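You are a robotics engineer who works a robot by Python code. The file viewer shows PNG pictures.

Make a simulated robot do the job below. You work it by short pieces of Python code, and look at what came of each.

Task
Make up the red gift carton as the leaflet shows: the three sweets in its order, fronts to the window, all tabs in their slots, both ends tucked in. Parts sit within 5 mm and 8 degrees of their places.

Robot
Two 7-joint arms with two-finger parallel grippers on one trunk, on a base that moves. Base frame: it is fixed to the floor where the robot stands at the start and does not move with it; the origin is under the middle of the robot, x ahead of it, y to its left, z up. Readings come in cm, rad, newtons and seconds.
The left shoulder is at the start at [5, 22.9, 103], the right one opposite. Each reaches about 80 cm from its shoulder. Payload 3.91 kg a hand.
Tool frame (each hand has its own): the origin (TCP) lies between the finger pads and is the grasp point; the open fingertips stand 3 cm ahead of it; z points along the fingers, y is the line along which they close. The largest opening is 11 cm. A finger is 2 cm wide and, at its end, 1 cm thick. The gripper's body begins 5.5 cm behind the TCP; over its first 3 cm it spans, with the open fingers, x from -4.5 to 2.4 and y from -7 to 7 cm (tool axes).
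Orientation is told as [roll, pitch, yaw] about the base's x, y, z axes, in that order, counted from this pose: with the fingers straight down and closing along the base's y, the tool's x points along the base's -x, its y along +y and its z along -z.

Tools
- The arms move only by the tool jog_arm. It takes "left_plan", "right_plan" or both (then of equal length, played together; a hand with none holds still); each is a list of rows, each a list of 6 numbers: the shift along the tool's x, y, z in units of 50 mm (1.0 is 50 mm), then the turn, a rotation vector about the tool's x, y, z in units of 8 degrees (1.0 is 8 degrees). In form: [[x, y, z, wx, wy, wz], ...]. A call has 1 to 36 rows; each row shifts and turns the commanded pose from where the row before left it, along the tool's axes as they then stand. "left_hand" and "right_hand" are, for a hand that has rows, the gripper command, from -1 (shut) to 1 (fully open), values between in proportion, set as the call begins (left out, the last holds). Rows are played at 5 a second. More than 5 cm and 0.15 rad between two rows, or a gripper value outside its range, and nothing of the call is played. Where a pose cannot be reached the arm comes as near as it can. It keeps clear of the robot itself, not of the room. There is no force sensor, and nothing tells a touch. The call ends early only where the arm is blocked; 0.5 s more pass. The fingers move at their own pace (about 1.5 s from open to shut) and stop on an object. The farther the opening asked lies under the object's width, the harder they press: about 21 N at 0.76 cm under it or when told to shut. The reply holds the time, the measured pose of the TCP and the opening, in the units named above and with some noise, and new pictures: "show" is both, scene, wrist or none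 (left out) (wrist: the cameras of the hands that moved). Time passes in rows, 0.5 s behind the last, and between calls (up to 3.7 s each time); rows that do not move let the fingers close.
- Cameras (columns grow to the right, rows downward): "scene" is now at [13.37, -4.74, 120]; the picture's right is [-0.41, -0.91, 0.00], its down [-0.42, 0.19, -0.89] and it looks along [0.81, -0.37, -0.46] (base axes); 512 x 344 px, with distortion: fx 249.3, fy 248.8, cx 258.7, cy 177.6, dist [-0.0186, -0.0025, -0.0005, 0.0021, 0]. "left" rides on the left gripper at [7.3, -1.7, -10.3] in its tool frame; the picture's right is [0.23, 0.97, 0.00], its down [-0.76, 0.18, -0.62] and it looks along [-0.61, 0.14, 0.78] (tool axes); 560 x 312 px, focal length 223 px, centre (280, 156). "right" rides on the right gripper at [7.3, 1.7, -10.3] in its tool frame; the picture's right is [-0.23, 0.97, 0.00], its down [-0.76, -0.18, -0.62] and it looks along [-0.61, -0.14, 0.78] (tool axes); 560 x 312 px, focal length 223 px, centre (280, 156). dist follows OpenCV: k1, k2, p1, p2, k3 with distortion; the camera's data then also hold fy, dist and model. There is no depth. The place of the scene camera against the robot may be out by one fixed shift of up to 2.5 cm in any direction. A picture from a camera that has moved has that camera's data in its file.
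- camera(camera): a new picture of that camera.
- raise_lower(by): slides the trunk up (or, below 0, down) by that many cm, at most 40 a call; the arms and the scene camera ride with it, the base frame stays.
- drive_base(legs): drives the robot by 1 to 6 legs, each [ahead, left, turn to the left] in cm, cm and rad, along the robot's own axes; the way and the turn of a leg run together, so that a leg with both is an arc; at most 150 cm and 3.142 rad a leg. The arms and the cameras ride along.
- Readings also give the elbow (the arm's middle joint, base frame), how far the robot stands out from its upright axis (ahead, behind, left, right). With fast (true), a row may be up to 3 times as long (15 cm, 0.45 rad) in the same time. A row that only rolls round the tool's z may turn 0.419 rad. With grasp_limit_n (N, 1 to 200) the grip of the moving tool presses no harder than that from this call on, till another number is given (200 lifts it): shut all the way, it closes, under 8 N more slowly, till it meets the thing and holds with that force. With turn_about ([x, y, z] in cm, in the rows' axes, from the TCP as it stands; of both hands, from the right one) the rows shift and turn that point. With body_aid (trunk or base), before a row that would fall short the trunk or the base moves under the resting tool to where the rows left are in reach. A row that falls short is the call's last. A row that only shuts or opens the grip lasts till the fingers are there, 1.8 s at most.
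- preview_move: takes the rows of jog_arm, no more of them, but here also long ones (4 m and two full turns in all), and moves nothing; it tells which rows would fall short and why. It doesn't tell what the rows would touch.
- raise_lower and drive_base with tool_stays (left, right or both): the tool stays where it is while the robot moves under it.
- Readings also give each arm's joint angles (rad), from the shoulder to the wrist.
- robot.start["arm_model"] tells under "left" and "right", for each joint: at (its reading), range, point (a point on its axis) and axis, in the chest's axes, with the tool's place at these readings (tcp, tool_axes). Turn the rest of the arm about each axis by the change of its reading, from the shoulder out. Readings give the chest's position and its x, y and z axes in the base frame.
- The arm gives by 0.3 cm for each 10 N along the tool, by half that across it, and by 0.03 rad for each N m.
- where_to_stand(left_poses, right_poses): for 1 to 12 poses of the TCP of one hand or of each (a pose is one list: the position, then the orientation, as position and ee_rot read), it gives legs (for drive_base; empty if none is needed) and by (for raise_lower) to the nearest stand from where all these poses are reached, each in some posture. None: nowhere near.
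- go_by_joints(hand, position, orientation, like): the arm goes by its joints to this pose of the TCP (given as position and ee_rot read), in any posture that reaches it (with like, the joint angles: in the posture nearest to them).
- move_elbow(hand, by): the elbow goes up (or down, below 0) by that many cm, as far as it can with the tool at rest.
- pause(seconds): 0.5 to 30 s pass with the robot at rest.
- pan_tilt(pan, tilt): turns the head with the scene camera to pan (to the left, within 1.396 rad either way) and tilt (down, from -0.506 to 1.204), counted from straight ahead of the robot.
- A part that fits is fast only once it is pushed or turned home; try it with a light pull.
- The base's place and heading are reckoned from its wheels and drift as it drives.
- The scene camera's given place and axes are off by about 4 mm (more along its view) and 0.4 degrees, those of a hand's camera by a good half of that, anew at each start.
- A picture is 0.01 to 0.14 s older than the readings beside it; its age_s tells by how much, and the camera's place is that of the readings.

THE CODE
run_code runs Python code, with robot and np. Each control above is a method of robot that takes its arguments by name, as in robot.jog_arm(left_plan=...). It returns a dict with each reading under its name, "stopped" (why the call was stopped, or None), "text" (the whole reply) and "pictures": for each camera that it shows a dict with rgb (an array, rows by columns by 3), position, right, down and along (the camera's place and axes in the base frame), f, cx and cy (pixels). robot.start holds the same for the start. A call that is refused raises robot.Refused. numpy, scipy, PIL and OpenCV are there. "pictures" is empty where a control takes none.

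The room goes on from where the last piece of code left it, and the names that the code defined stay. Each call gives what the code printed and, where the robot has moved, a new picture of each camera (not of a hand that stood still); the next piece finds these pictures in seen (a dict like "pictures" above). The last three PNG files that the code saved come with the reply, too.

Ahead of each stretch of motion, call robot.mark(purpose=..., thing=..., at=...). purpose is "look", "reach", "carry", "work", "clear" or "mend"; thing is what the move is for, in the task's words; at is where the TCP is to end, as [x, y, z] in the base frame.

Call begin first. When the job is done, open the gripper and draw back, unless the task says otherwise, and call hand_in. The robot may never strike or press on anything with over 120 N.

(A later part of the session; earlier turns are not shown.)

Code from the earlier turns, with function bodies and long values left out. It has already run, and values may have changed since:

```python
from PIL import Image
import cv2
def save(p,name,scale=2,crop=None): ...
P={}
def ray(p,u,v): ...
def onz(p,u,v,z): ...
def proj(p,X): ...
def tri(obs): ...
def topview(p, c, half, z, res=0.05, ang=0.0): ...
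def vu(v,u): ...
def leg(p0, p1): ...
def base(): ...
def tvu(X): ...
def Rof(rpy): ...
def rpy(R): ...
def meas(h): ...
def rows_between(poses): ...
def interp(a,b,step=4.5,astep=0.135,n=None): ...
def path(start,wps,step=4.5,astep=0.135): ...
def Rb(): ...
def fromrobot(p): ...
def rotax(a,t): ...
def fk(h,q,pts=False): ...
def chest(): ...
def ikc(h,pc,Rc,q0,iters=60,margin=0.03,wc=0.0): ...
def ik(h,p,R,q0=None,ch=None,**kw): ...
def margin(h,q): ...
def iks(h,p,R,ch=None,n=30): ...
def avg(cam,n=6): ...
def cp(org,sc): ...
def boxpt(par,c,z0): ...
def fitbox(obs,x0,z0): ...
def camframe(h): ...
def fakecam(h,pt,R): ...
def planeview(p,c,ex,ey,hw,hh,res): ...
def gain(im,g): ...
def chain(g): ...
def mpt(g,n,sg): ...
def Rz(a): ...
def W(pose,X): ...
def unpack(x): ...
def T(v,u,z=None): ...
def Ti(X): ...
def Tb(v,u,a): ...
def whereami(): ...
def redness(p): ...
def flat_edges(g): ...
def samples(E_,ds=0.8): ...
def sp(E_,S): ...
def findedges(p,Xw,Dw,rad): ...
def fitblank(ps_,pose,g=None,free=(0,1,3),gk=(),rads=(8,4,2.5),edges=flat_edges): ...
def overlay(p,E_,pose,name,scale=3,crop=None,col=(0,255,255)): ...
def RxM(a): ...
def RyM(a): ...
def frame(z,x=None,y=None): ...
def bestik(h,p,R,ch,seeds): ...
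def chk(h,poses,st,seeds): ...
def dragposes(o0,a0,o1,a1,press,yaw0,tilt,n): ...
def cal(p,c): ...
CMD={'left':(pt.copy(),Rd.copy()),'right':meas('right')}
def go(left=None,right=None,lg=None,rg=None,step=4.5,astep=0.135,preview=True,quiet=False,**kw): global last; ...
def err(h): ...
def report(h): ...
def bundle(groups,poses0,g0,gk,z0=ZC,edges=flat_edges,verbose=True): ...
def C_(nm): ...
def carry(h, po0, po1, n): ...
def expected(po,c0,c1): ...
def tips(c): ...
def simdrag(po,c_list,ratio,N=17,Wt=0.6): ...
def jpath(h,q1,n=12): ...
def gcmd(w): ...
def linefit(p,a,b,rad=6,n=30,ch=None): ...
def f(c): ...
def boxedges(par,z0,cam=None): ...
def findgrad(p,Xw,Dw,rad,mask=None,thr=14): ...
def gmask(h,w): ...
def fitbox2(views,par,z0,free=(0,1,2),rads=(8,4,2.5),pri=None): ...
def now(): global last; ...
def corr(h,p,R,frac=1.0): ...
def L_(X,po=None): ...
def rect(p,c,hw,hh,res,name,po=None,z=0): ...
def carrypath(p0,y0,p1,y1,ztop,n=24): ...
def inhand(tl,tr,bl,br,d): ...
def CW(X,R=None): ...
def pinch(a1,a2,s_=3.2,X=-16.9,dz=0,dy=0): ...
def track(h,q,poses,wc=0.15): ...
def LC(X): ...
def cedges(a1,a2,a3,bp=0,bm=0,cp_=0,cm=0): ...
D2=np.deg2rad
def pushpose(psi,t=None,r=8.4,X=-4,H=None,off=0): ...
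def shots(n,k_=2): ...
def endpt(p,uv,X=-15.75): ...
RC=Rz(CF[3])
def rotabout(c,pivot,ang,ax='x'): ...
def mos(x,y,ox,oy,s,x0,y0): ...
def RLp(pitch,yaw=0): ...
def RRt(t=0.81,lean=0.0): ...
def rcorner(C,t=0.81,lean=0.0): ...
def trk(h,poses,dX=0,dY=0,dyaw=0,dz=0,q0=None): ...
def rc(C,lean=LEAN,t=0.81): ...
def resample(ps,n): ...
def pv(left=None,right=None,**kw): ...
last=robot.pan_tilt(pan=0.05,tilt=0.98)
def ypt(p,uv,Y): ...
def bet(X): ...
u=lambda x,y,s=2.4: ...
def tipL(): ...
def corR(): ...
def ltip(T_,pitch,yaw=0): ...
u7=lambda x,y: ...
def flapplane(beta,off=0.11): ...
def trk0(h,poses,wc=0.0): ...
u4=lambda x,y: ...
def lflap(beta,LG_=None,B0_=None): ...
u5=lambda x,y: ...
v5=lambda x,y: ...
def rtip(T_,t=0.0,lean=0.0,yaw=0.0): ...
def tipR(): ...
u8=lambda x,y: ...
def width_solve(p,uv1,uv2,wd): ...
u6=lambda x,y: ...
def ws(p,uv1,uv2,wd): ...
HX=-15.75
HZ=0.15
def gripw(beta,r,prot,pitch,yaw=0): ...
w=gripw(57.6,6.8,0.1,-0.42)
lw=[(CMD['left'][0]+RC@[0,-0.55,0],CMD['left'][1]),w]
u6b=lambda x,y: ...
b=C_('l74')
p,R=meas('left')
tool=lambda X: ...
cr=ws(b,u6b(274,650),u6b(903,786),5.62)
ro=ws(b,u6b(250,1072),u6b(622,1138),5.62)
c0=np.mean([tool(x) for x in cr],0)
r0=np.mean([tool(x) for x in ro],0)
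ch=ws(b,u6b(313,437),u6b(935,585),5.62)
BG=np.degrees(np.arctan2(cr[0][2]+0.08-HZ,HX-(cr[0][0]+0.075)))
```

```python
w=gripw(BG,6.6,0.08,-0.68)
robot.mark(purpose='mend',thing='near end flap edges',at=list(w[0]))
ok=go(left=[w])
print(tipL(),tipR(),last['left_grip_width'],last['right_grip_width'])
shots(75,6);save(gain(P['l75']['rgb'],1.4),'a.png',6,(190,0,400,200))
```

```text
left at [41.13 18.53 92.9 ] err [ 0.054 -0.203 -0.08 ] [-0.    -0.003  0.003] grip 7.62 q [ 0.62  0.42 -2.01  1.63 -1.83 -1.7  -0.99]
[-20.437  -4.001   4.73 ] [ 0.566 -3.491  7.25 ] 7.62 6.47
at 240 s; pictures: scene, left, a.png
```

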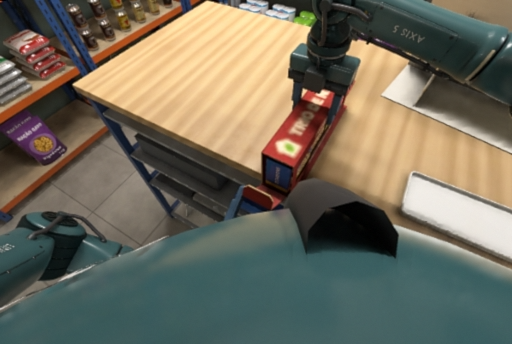

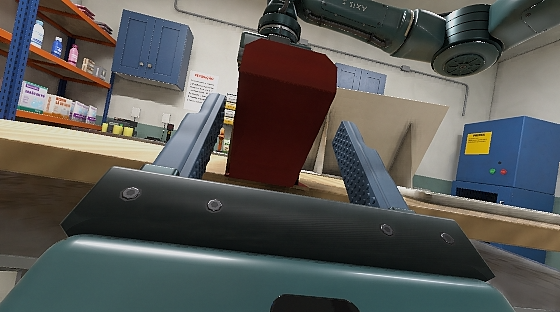

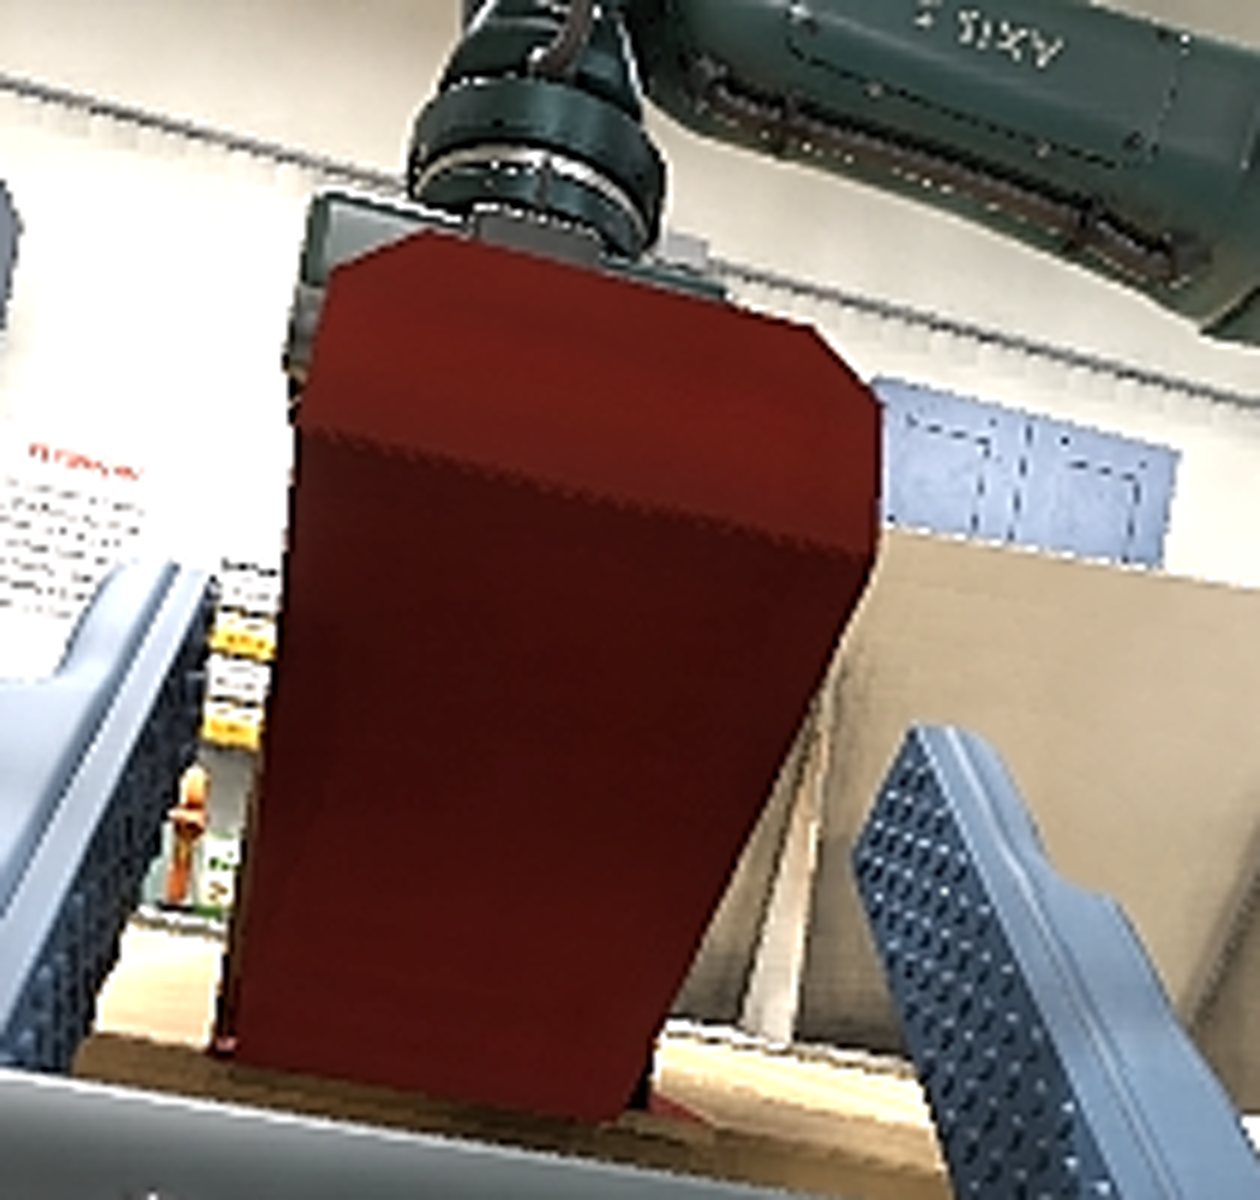

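```python
b=C_('l75');p,R=meas('left')
cr=ws(b,u6b(299,420),u6b(877,553),5.62);ro=ws(b,u6b(237,1058),u6b(617,1127),5.62)
print('crease',cr,[tool(x) for x in cr]);print('root',ro,[tool(x) for x in ro])
c0=np.mean([tool(x) for x in cr],0);r0=np.mean([tool(x) for x in ro],0)
for x in(1.25,0.25,-0.75): t=(x-r0[0])/(c0[0]-r0[0]);print('outer face at tool x',x,r0+t*(c0-r0))
ims=[]
for nm,cx_,cy_ in [('l61',275,106),('l61',298,112),('l62',220,94),('l62',347,122)]:
    ims.append(cv2.resize(gain(P[nm]['rgb'][cy_-10:cy_+10,cx_-10:cx_+10],1.3),None,fx=20,fy=20,interpolation=cv2.INTER_CUBIC))
Image.fromarray(np.hstack(ims)).save('a.png')
```

```text
crease (array([-22.87,  -0.91,   6.73]), array([-22.87,  -6.53,   6.75])) [array([ 3.08, -3.1 ,  2.28]), array([3.11, 2.52, 2.28])]
root (array([-15.83,  -0.94,   0.17]), array([-15.83,  -6.55,   0.08])) [array([-6.45, -3.05,  3.61]), array([-6.51,  2.56,  3.53])]
outer face at tool x 1.25 [ 1.25  -0.281  2.529]
outer face at tool x 0.25 [ 0.25  -0.277  2.663]
outer face at tool x -0.75 [-0.75  -0.272  2.798]
at 240 s; pictures: a.png
```

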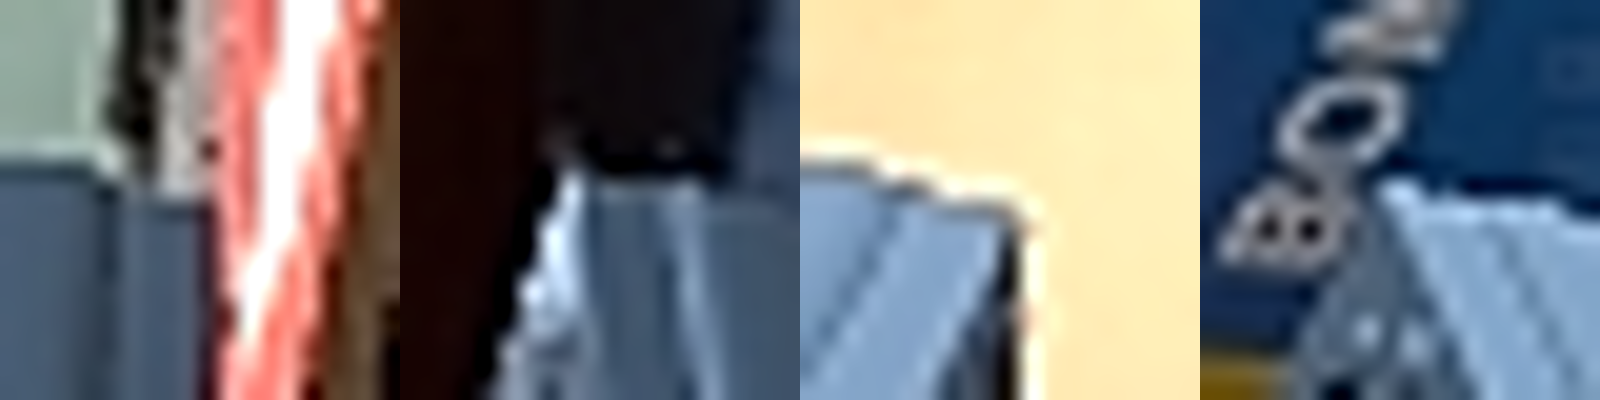

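```python
def servo(h,tgt,tol=0.1,n=2,wt=(1,1,1),**kw):
    for i in range(n):
        CMD[h]=meas(h);go(**{h:[tgt]},quiet=True,**kw);e=tgt[1].T@(meas(h)[0]-tgt[0]);print('servo',h,e.round(2))
        if np.abs(e*wt).max()<tol:break
p,R=meas('left');tg=(p+R@[0,-0.45,0.1],R)
robot.mark(purpose='mend',thing='near end flap edges',at=list(tg[0]))
servo('left',tg,0.1,2,(0.3,0.5,1))
ok=go(left=[CMD['left']]*2,lg=-1)
print(tipL(),tipR(),last['left_grip_width'],last['right_grip_width'],R.T@(meas('left')[0]-p))
shots(76,6);save(gain(P['l76']['rgb'],1.4),'a.png',6,(190,0,400,200))
```

```text
servo left [-0.01 -0.02  0.1 ]
servo left [ 0.03 -0.02 -0.01]
left at [41.   19.11 92.86] err [-0.108  0.124 -0.103] [ 0.004 -0.    -0.005] grip 5.47 q [ 0.64  0.43 -2.03  1.64 -1.82 -1.71 -0.98]
[-20.441  -3.424   4.692] [ 0.567 -3.474  7.24 ] 5.47 6.47 [-0.03  -0.594 -0.025]
at 243 s; pictures: scene, left, a.png
```

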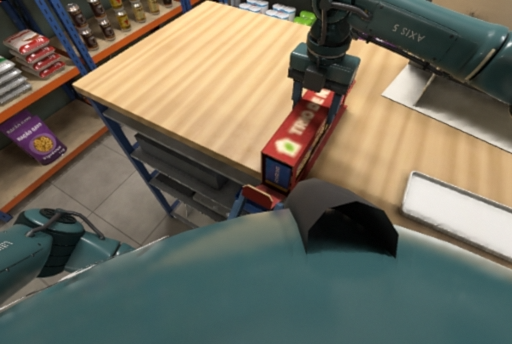

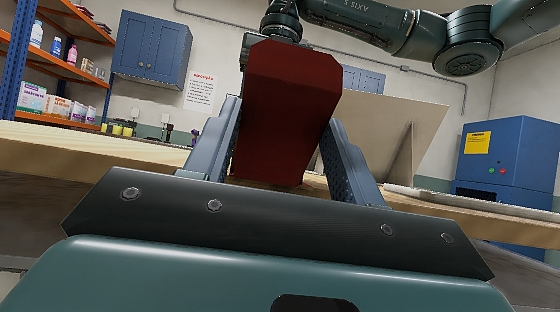

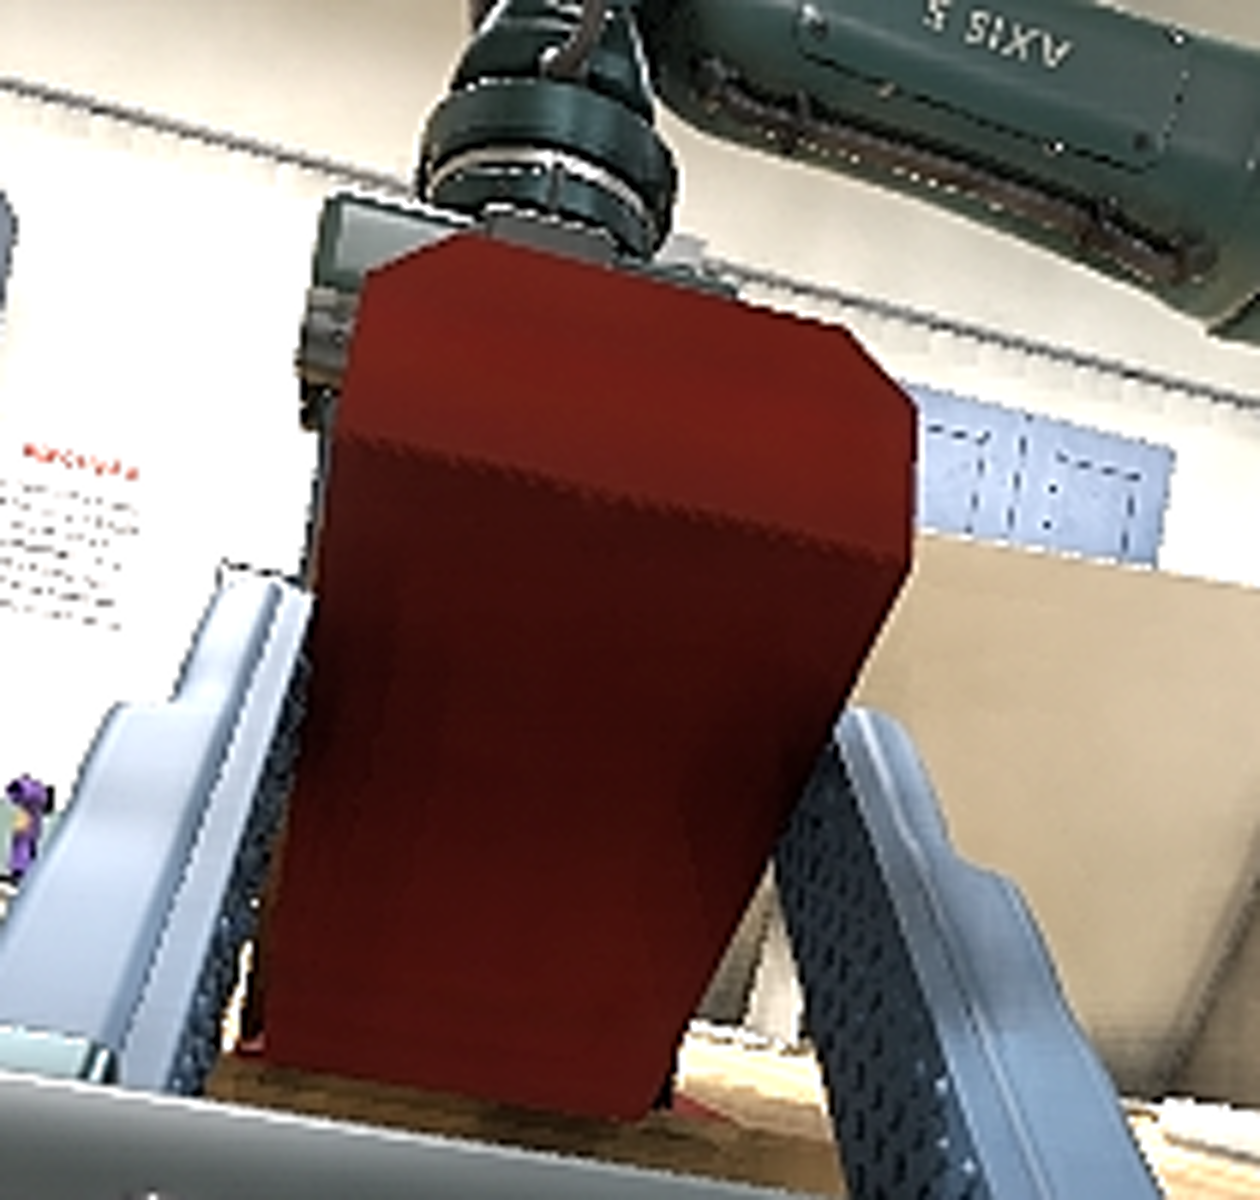

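```python
b=C_('l76');p,R=meas('left')
cr=ws(b,u6b(335,428),u6b(912,562),5.62);ro=ws(b,u6b(266,1060),u6b(647,1127),5.62)
print('crease',cr,'root',ro)
c0=np.mean([tool(x) for x in cr],0);r0=np.mean([tool(x) for x in ro],0)
for x in(1.25,0.25,-0.75): t=(x-r0[0])/(c0[0]-r0[0]);print('outer face at tool x',x,r0+t*(c0-r0))
HX=-15.73;HZ=0.15;LG=meas('left');B0=43.5;CMD['left']=LG
def lflap(beta,dz=0.05): q=rotabout(LG,[HX,0,HZ],D2(beta-B0),'y');return q[0]+[0,0,dz],q[1]
def rv(C,lean=0.33):
    R=RRt(0,lean);return CW(np.array(C)-R@[1,0,2.9],R)
CMD['right']=meas('right')
ra=[CMD['right'],rtip([0.3,-3.5,9.5]),rtip([-1.0,-3.5,11.8],0,0.04)]
rb=[rv([-10,-3.5,12.2],0.2),rv([-17.0,-3.5,12.1],0.33),rv([-18.6,-3.5,11.4],0.33)]
la=[LG,lflap(46),lflap(50)];lb=[lflap(a) for a in(55,60,65,70)]
pv(left=la+lb,right=ra+rb+[rv([-18.4,-3.5,10.4]),rv([-17.4,-3.5,9.0]),rv([-16,-3.5,9.4])]);trk0('right',ra+rb)
```

```text
crease (array([-22.84,  -0.93,   6.68]), array([-22.84,  -6.55,   6.67])) root (array([-15.88,  -1.04,   0.2 ]), array([-15.89,  -6.65,   0.12]))
outer face at tool x 1.25 [1.25  0.332 2.538]
outer face at tool x 0.25 [0.25  0.344 2.673]
outer face at tool x -0.75 [-0.75   0.356  2.808]
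12 every row is in reach
   [ 0.6 -3.4 10.1] [ 1.37  0.35 -1.34  1.4  -1.78  1.7   1.49] e 0.00 elb [ -3.7 -32.8  25.9] wr [ 0.6 -3.2 29.1]
   [ 0.3 -3.5 12.4] [ 1.4   0.36 -1.32  1.43 -1.76  1.73  1.51] e 0.02 elb [ -3.5 -33.   26.9] wr [ 0.3 -3.5 31.4]
   [-0.9 -3.5 14.7] [ 1.43  0.35 -1.29  1.44 -1.7   1.78  1.53] e 0.02 elb [ -3.5 -32.8  27.7] wr [-0.1 -3.5 33.7]
   [-10.4  -3.5  15.2] [ 1.36  0.33 -1.23  1.65 -1.55  1.81  1.79] e 0.00 elb [ -3.8 -32.4  25.9] wr [-6.6 -3.5 33.9]
   [-17.   -3.5  15.2] [ 1.3   0.3  -1.21  1.77 -1.46  1.78  1.95] e 0.00 elb [ -4.4 -31.4  24.1] wr [-10.9  -3.5  33.1]
   [-18.6  -3.5  14.5] [ 1.28  0.28 -1.22  1.81 -1.47  1.76  1.99] e 0.00 elb [ -4.6 -31.1  23.6] wr [-12.5  -3.5  32.4]
at 243 s; pictures: scene
```

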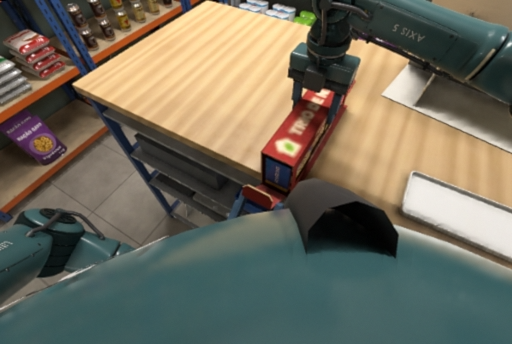

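```python
robot.mark(purpose='mend',thing='tongue of the near end flap',at=list(rb[-1][0]))
ok=go(left=la,right=ra,rg=gcmd(7.8))
if ok: ok=go(left=lb,right=rb,rg=gcmd(1.5))
def corV(): p,R=meas('right');return LC(p+R@[1,0,2.9])
print(tipL(),corV(),last['left_grip_width'],last['right_grip_width'])
shots(77,4);save(gain(P['l77']['rgb'],1.4),'a.png',6,(190,0,400,200));save(P['r77'],'b.png',4,(150,0,420,200))
```

```text
left at [41.41 19.16 93.72] err [ 0.067 -0.025  0.04 ] [-0.001  0.005  0.002] grip 5.47 q [ 0.66  0.48 -2.02  1.77 -1.73 -1.62 -1.05]
right at [ 62.38  23.38 104.7 ] err [ 0.063 -0.321  0.002] [ 0.011 -0.002  0.009] grip 7.78 q [ 1.42  0.37 -1.29  1.46 -1.7   1.78  1.52]
left at [42.75 19.63 95.81] err [-0.145  0.104  0.079] [-0.006  0.001  0.001] grip 5.47 q [ 0.73  0.59 -1.98  2.09 -1.36 -1.41 -1.26]
right at [ 45.09  19.53 104.66] err [ 0.084 -0.373  0.192] [ 0.005 -0.004  0.007] grip 2.85 q [ 1.34  0.32 -1.28  1.83 -1.43  1.71  1.98]
[-18.038  -3.286   6.439] [-18.583  -3.87   11.593] 5.47 2.85
at 246 s; pictures: scene, right, left, a.png, b.png
```

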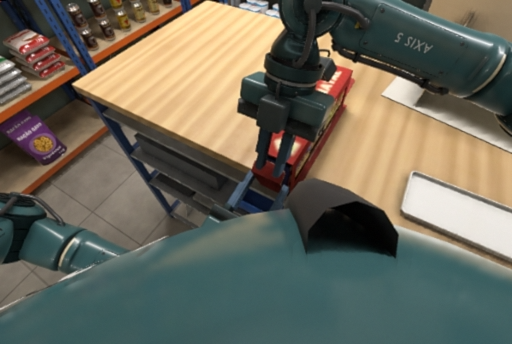

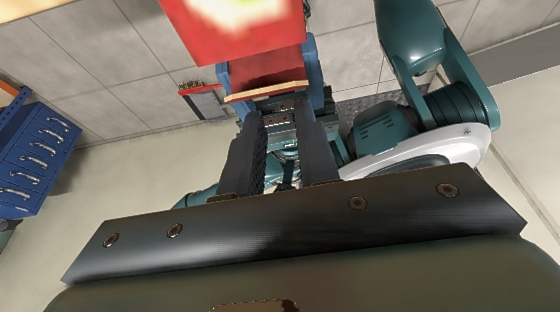

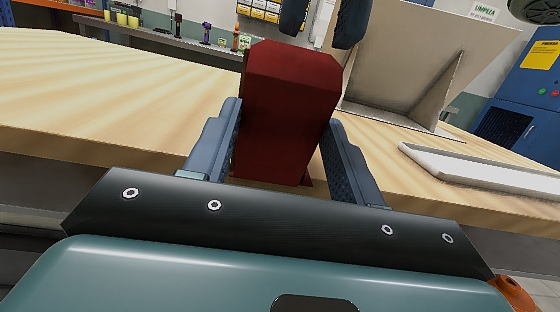

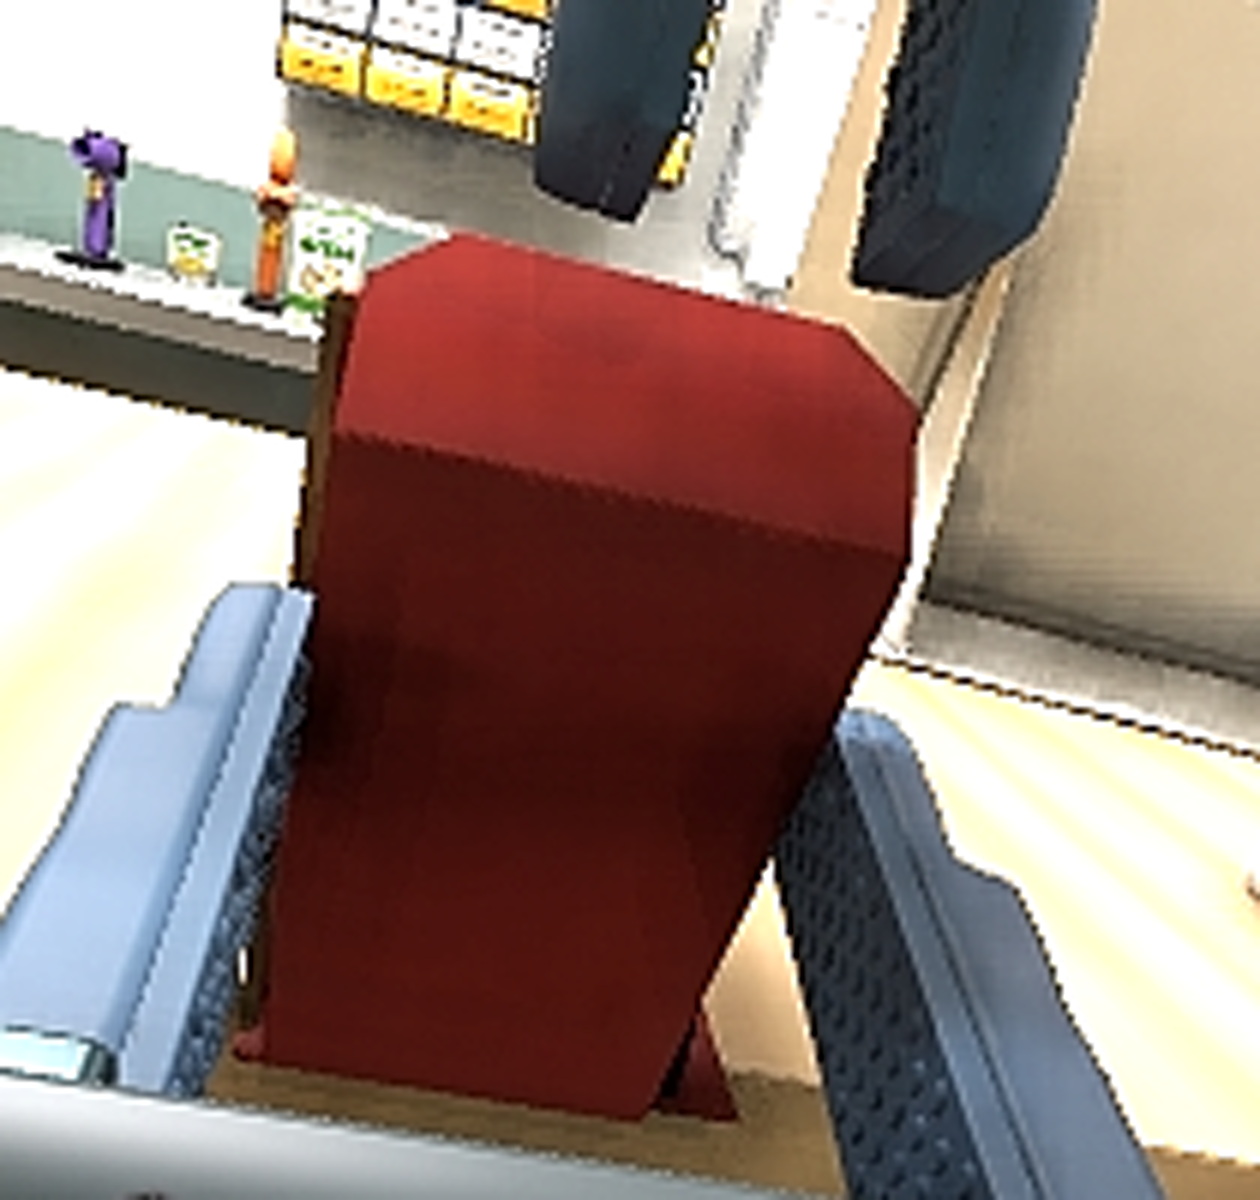

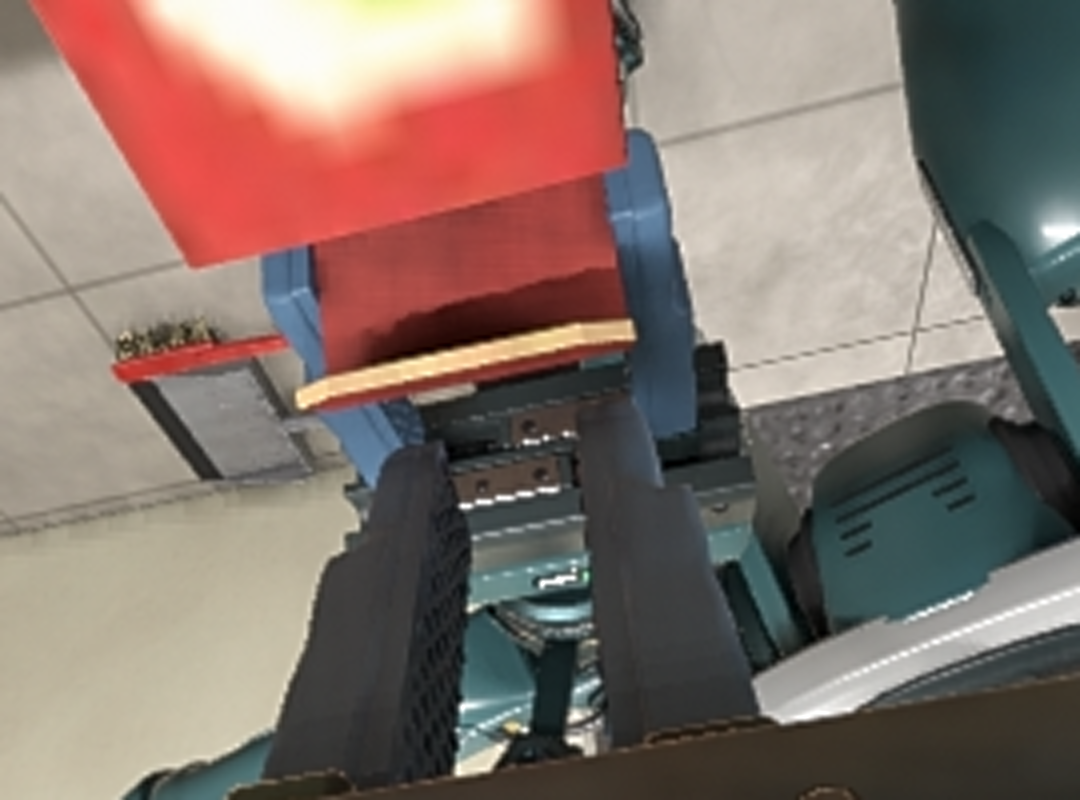

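```python
b=C_('l77');r=C_('r77')
cr=ws(b,u6b(335,428),u6b(912,562),5.62);ro=ws(b,u6b(266,1058),u6b(642,1122),5.62);print('crease',cr,'root',ro)
u4b=lambda x,y:mos(x,y,0,0,4,150,0)
print('top end',LC(onz(r,*u4b(192,268),100.05)),LC(onz(r,*u4b(627,165),100.05)),'tongue',ws(r,u4b(297,400),u4b(636,330),5.62))
CMD['right']=meas('right')
wr=[rv([-18.5,-3.45,10.5]),rv([-17.85,-3.45,9.9]),rv([-17.55,-3.45,9.2]),rv([-16.95,-3.45,9.25])]
wl=[lflap(70),lflap(70),lflap(70),lflap(75.5)]
robot.mark(purpose='mend',thing='tuck the tongue of the near end flap',at=list(wr[-1][0]))
ok=go(left=wl,right=wr)
print(tipL(),corV(),last['left_grip_width'],last['right_grip_width'])
shots(78,4);save(gain(P['l78']['rgb'],1.4),'a.png',6,(190,0,400,200));save(P['r78'],'b.png',4,(150,0,420,200))
```

```text
crease (array([-19.2 ,  -0.71,   9.23]), array([-19.19,  -6.33,   9.26])) root (array([-15.6 ,  -0.86,   0.2 ]), array([-15.61,  -6.48,   0.19]))
top end [-15.489   0.047  10.05 ] [-15.542  -6.396  10.05 ] tongue (array([-17.85,  -0.58,  10.54]), array([-17.9 ,  -6.2 ,  10.58]))
left at [43.35 19.59 96.23] err [-0.086 -0.054  0.044] [-0.003  0.001  0.003] grip 5.47 q [ 0.74  0.6  -1.95  2.16 -1.24 -1.38 -1.35]
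right at [ 46.37  20.34 102.41] err [-0.237  0.035  0.092] [0.    0.003 0.007] grip 1.54 q [ 1.31  0.32 -1.31  1.76 -1.47  1.69  1.91]
[-17.413  -3.448   6.588] [-17.183  -3.362   9.342] 5.47 1.54
at 247 s; pictures: scene, right, left, a.png, b.png
```

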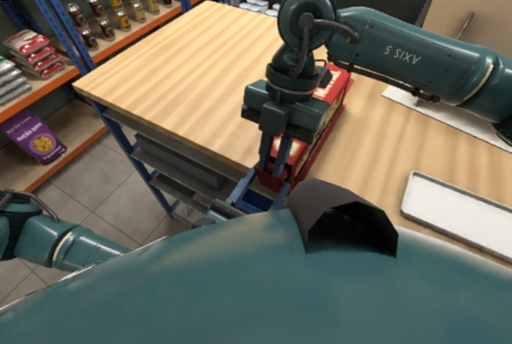

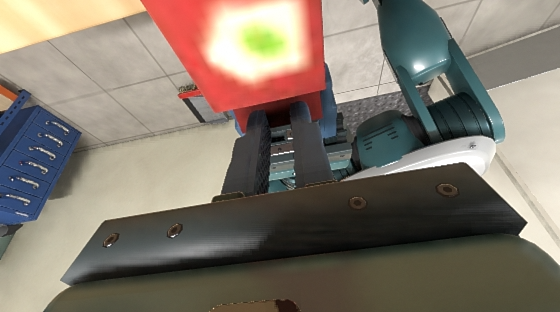

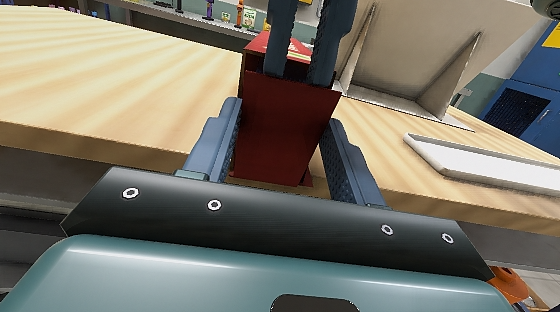

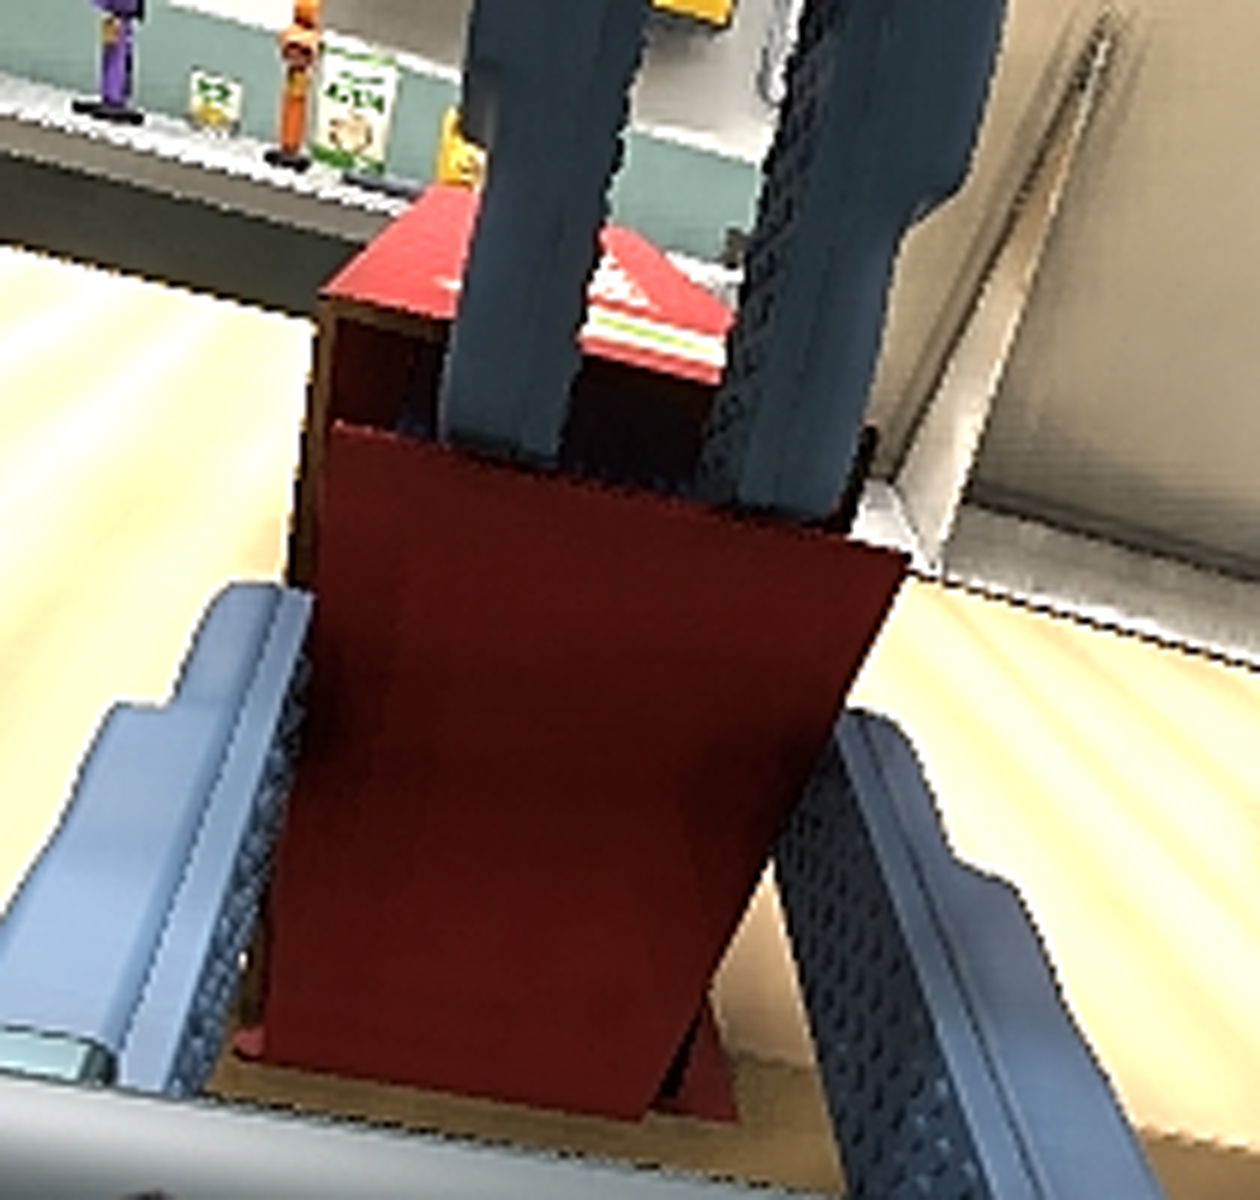

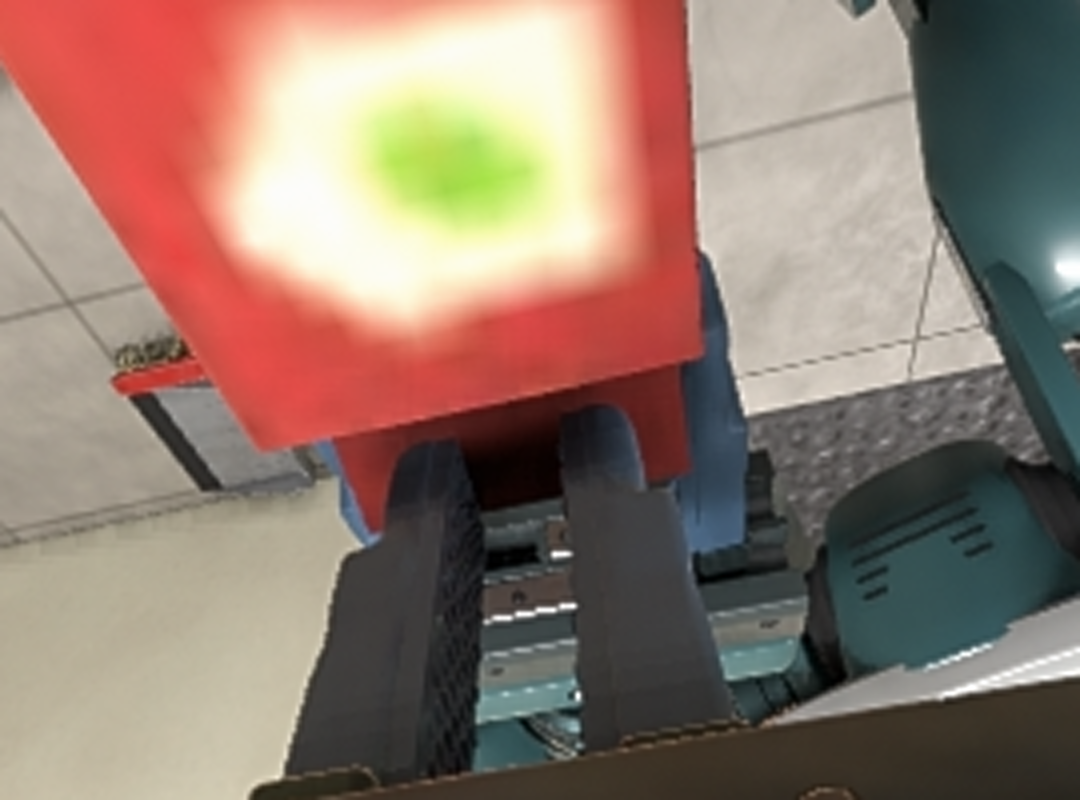

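```python
CMD['right']=meas('right');CMD['left']=meas('left')
wr=[rv([-16.75,-3.45,9.4]),rv([-16.3,-3.45,9.5]),rv([-16.3,-3.45,9.6]),rv([-16.3,-3.45,11.0])]
wl=[lflap(78.5),lflap(81.5),lflap(82.2),lflap(82.2)]
robot.mark(purpose='mend',thing='tuck the tongue of the near end flap',at=list(wl[-1][0]))
ok=go(left=wl,right=wr)
print(tipL(),corV(),last['left_grip_width'],last['right_grip_width'])
shots(79,4);save(gain(P['l79']['rgb'],1.4),'a.png',6,(190,0,400,200));save(P['r79'],'b.png',4,(150,0,420,200))
```

```text
left at [44.06 19.88 96.8 ] err [-0.088  0.079  0.134] [ 0.002 -0.002  0.003] grip 5.47 q [ 0.77  0.61 -1.91  2.24 -1.06 -1.35 -1.44]
right at [ 47.4   20.35 103.75] err [ 0.158 -0.094 -0.318] [-0.001  0.004 -0.001] grip 1.53 q [ 1.33  0.33 -1.28  1.75 -1.44  1.71  1.9 ]
[-16.636  -3.318   6.83 ] [-16.178  -3.576  10.682] 5.47 1.53
at 248 s; pictures: scene, right, left, a.png, b.png
```

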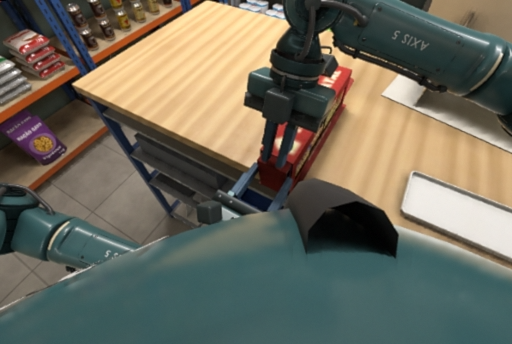

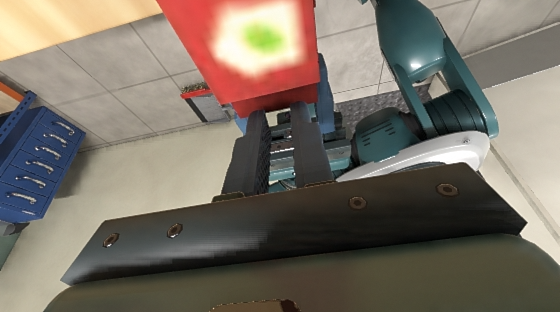

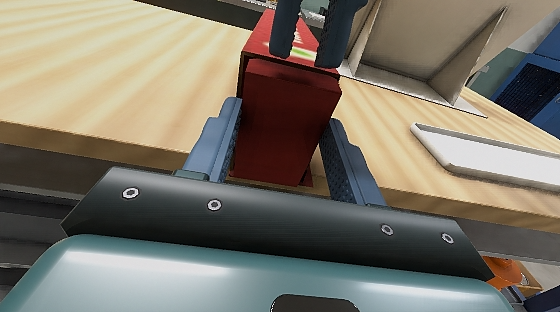

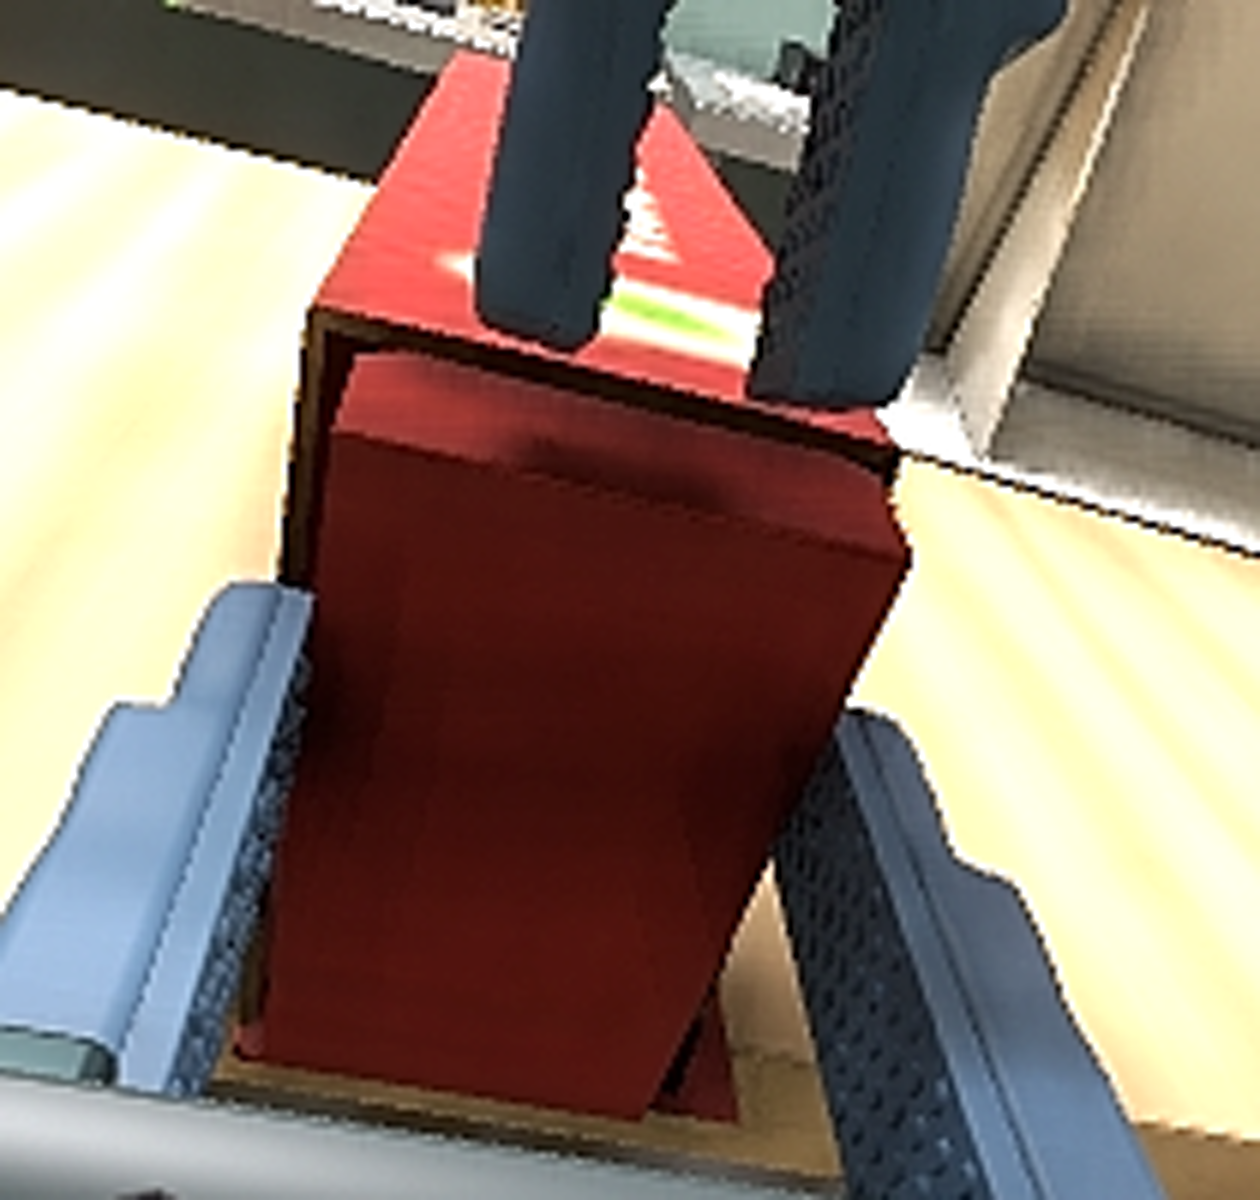

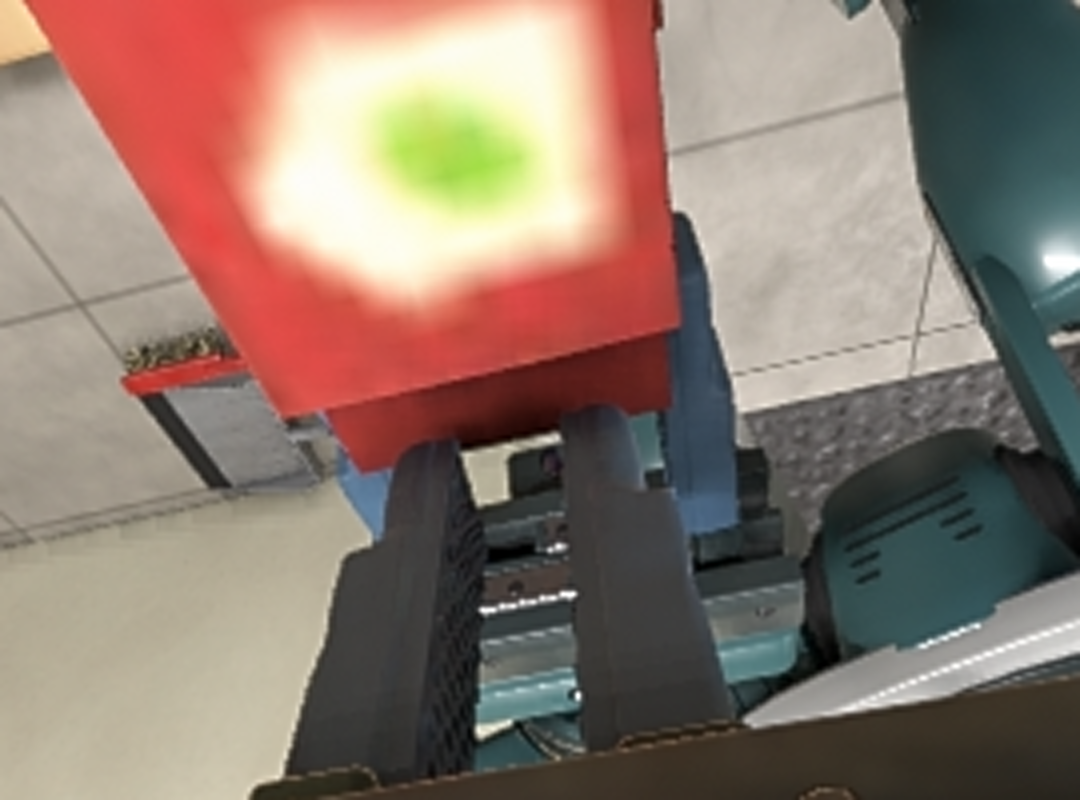

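```python
b=C_('l79');r=C_('r79')
print('L top',ws(b,u6b(308,310),u6b(900,452),6.4),'crease',ws(b,u6b(333,428),u6b(911,561),5.62),'root',ws(b,u6b(266,1058),u6b(642,1122),5.62))
print('R top',ws(r,u4b(283,418),u4b(680,325),6.4),'crease',ws(r,u4b(360,473),u4b(668,405),5.62))
for uv in [(25,0),(283,418),(655,30),(680,325)]: print(LC(onz(r,*u4b(*uv),100.1)))
CMD['right']=meas('right')
rw=[rv([-15.3,-3.5,11.6],0.3),rtip([-8,-3.5,12.0],0,0.12),rtip([0.45,-3.45,11.2],0,0)]
robot.mark(purpose='reach',thing='red gift carton',at=list(rw[-1][0]))
ok=go(right=rw,rg=gcmd(8.6),step=3.6)
print(tipL(),tipR(),last['left_grip_width'],last['right_grip_width'])
shots(80,4);save(P['r80'],'b.png',2.4)
```

```text
L top (array([-15.09,  -0.16,  10.47]), array([-15.09,  -6.56,  10.48])) crease (array([-17.24,  -0.74,  10.08]), array([-17.24,  -6.36,  10.08])) root (array([-15.59,  -0.81,   0.48]), array([-15.61,  -6.43,   0.46]))
R top (array([-15.31,  -0.07,  10.2 ]), array([-15.28,  -6.47,  10.18])) crease (array([-17.34,  -0.58,   9.74]), array([-17.32,  -6.2 ,   9.72]))
[-9.217 -0.025 10.1  ]
[-15.398  -0.017  10.1  ]
[-11.169  -6.482  10.1  ]
[-15.346  -6.476  10.1  ]
right at [ 63.58  23.99 104.45] err [-0.029 -0.046  0.35 ] [-0.001  0.002 -0.001] grip 8.54 q [ 1.47  0.36 -1.36  1.41 -1.69  1.73  1.51]
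[-16.628  -3.327   6.821] [ 0.406 -3.491 11.55 ] 5.47 8.54
at 250 s; pictures: scene, right, b.png
```

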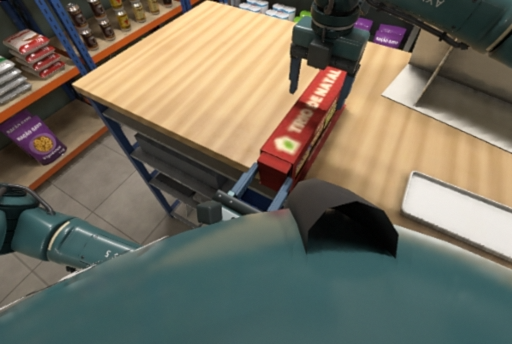

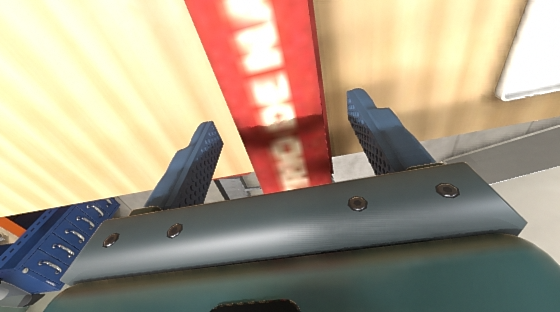

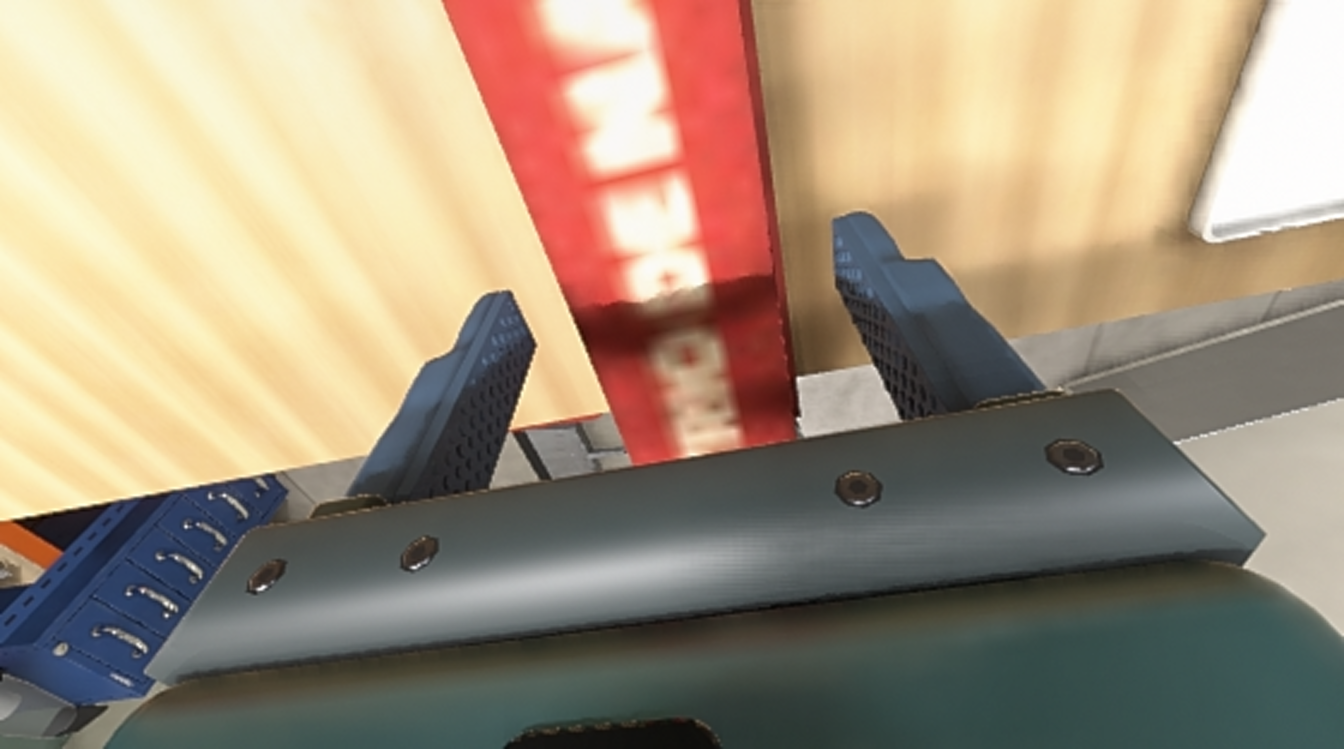

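```python
r=C_('r80')
pts=[LC(onz(r,*u(*uv),100.17)) for uv in [(443,0),(632,465),(738,0),(795,440)]];print(np.round(pts,2))
yc=lambda X:0.5*(np.interp(X,[pts[1][0],pts[0][0]],[pts[1][1],pts[0][1]])+np.interp(X,[pts[3][0],pts[2][0]],[pts[3][1],pts[2][1]]))
yaw=(yc(5)-yc(-5))/10;print(yc(0.45),yaw)
CMD['right']=meas('right')
w=rtip([0.45,yc(0.45)-0.19+0.07,7.2],0.022,0,yaw+0.006)
robot.mark(purpose='reach',thing='red gift carton',at=list(w[0]))
ok=go(right=[w],step=2.5);print(tipR())
CMD['right']=meas('right')
ok=go(right=[w,w,w],rg=-1,grasp_limit_n=18)
print(tipL(),tipR(),last['left_grip_width'],last['right_grip_width'])
shots(81,4);save(gain(P['l81']['rgb'],1.4),'a.png',6,(190,0,400,200))
```

```text
[[ 8.02 -0.04 10.17]
 [-7.64  0.11 10.17]
 [ 6.51 -6.41 10.17]
 [-7.73 -6.37 10.17]]
-3.180608942800286 -0.005895321966559041
right at [63.75 24.29 99.68] err [ 0.159  0.171 -0.419] [ 0.002 -0.009 -0.003] grip 8.54 q [ 1.4   0.38 -1.4   1.42 -1.75  1.63  1.5 ]
[ 0.668 -3.168  6.781]
right at [ 63.51  24.11 100.17] err [-0.081 -0.009  0.071] [ 0.004  0.003 -0.005] grip 6.54 q [ 1.4   0.38 -1.39  1.43 -1.74  1.64  1.51]
[-16.632  -3.344   6.825] [ 0.364 -3.278  7.271] 5.47 6.54
at 252 s; pictures: scene, right, left, a.png
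```

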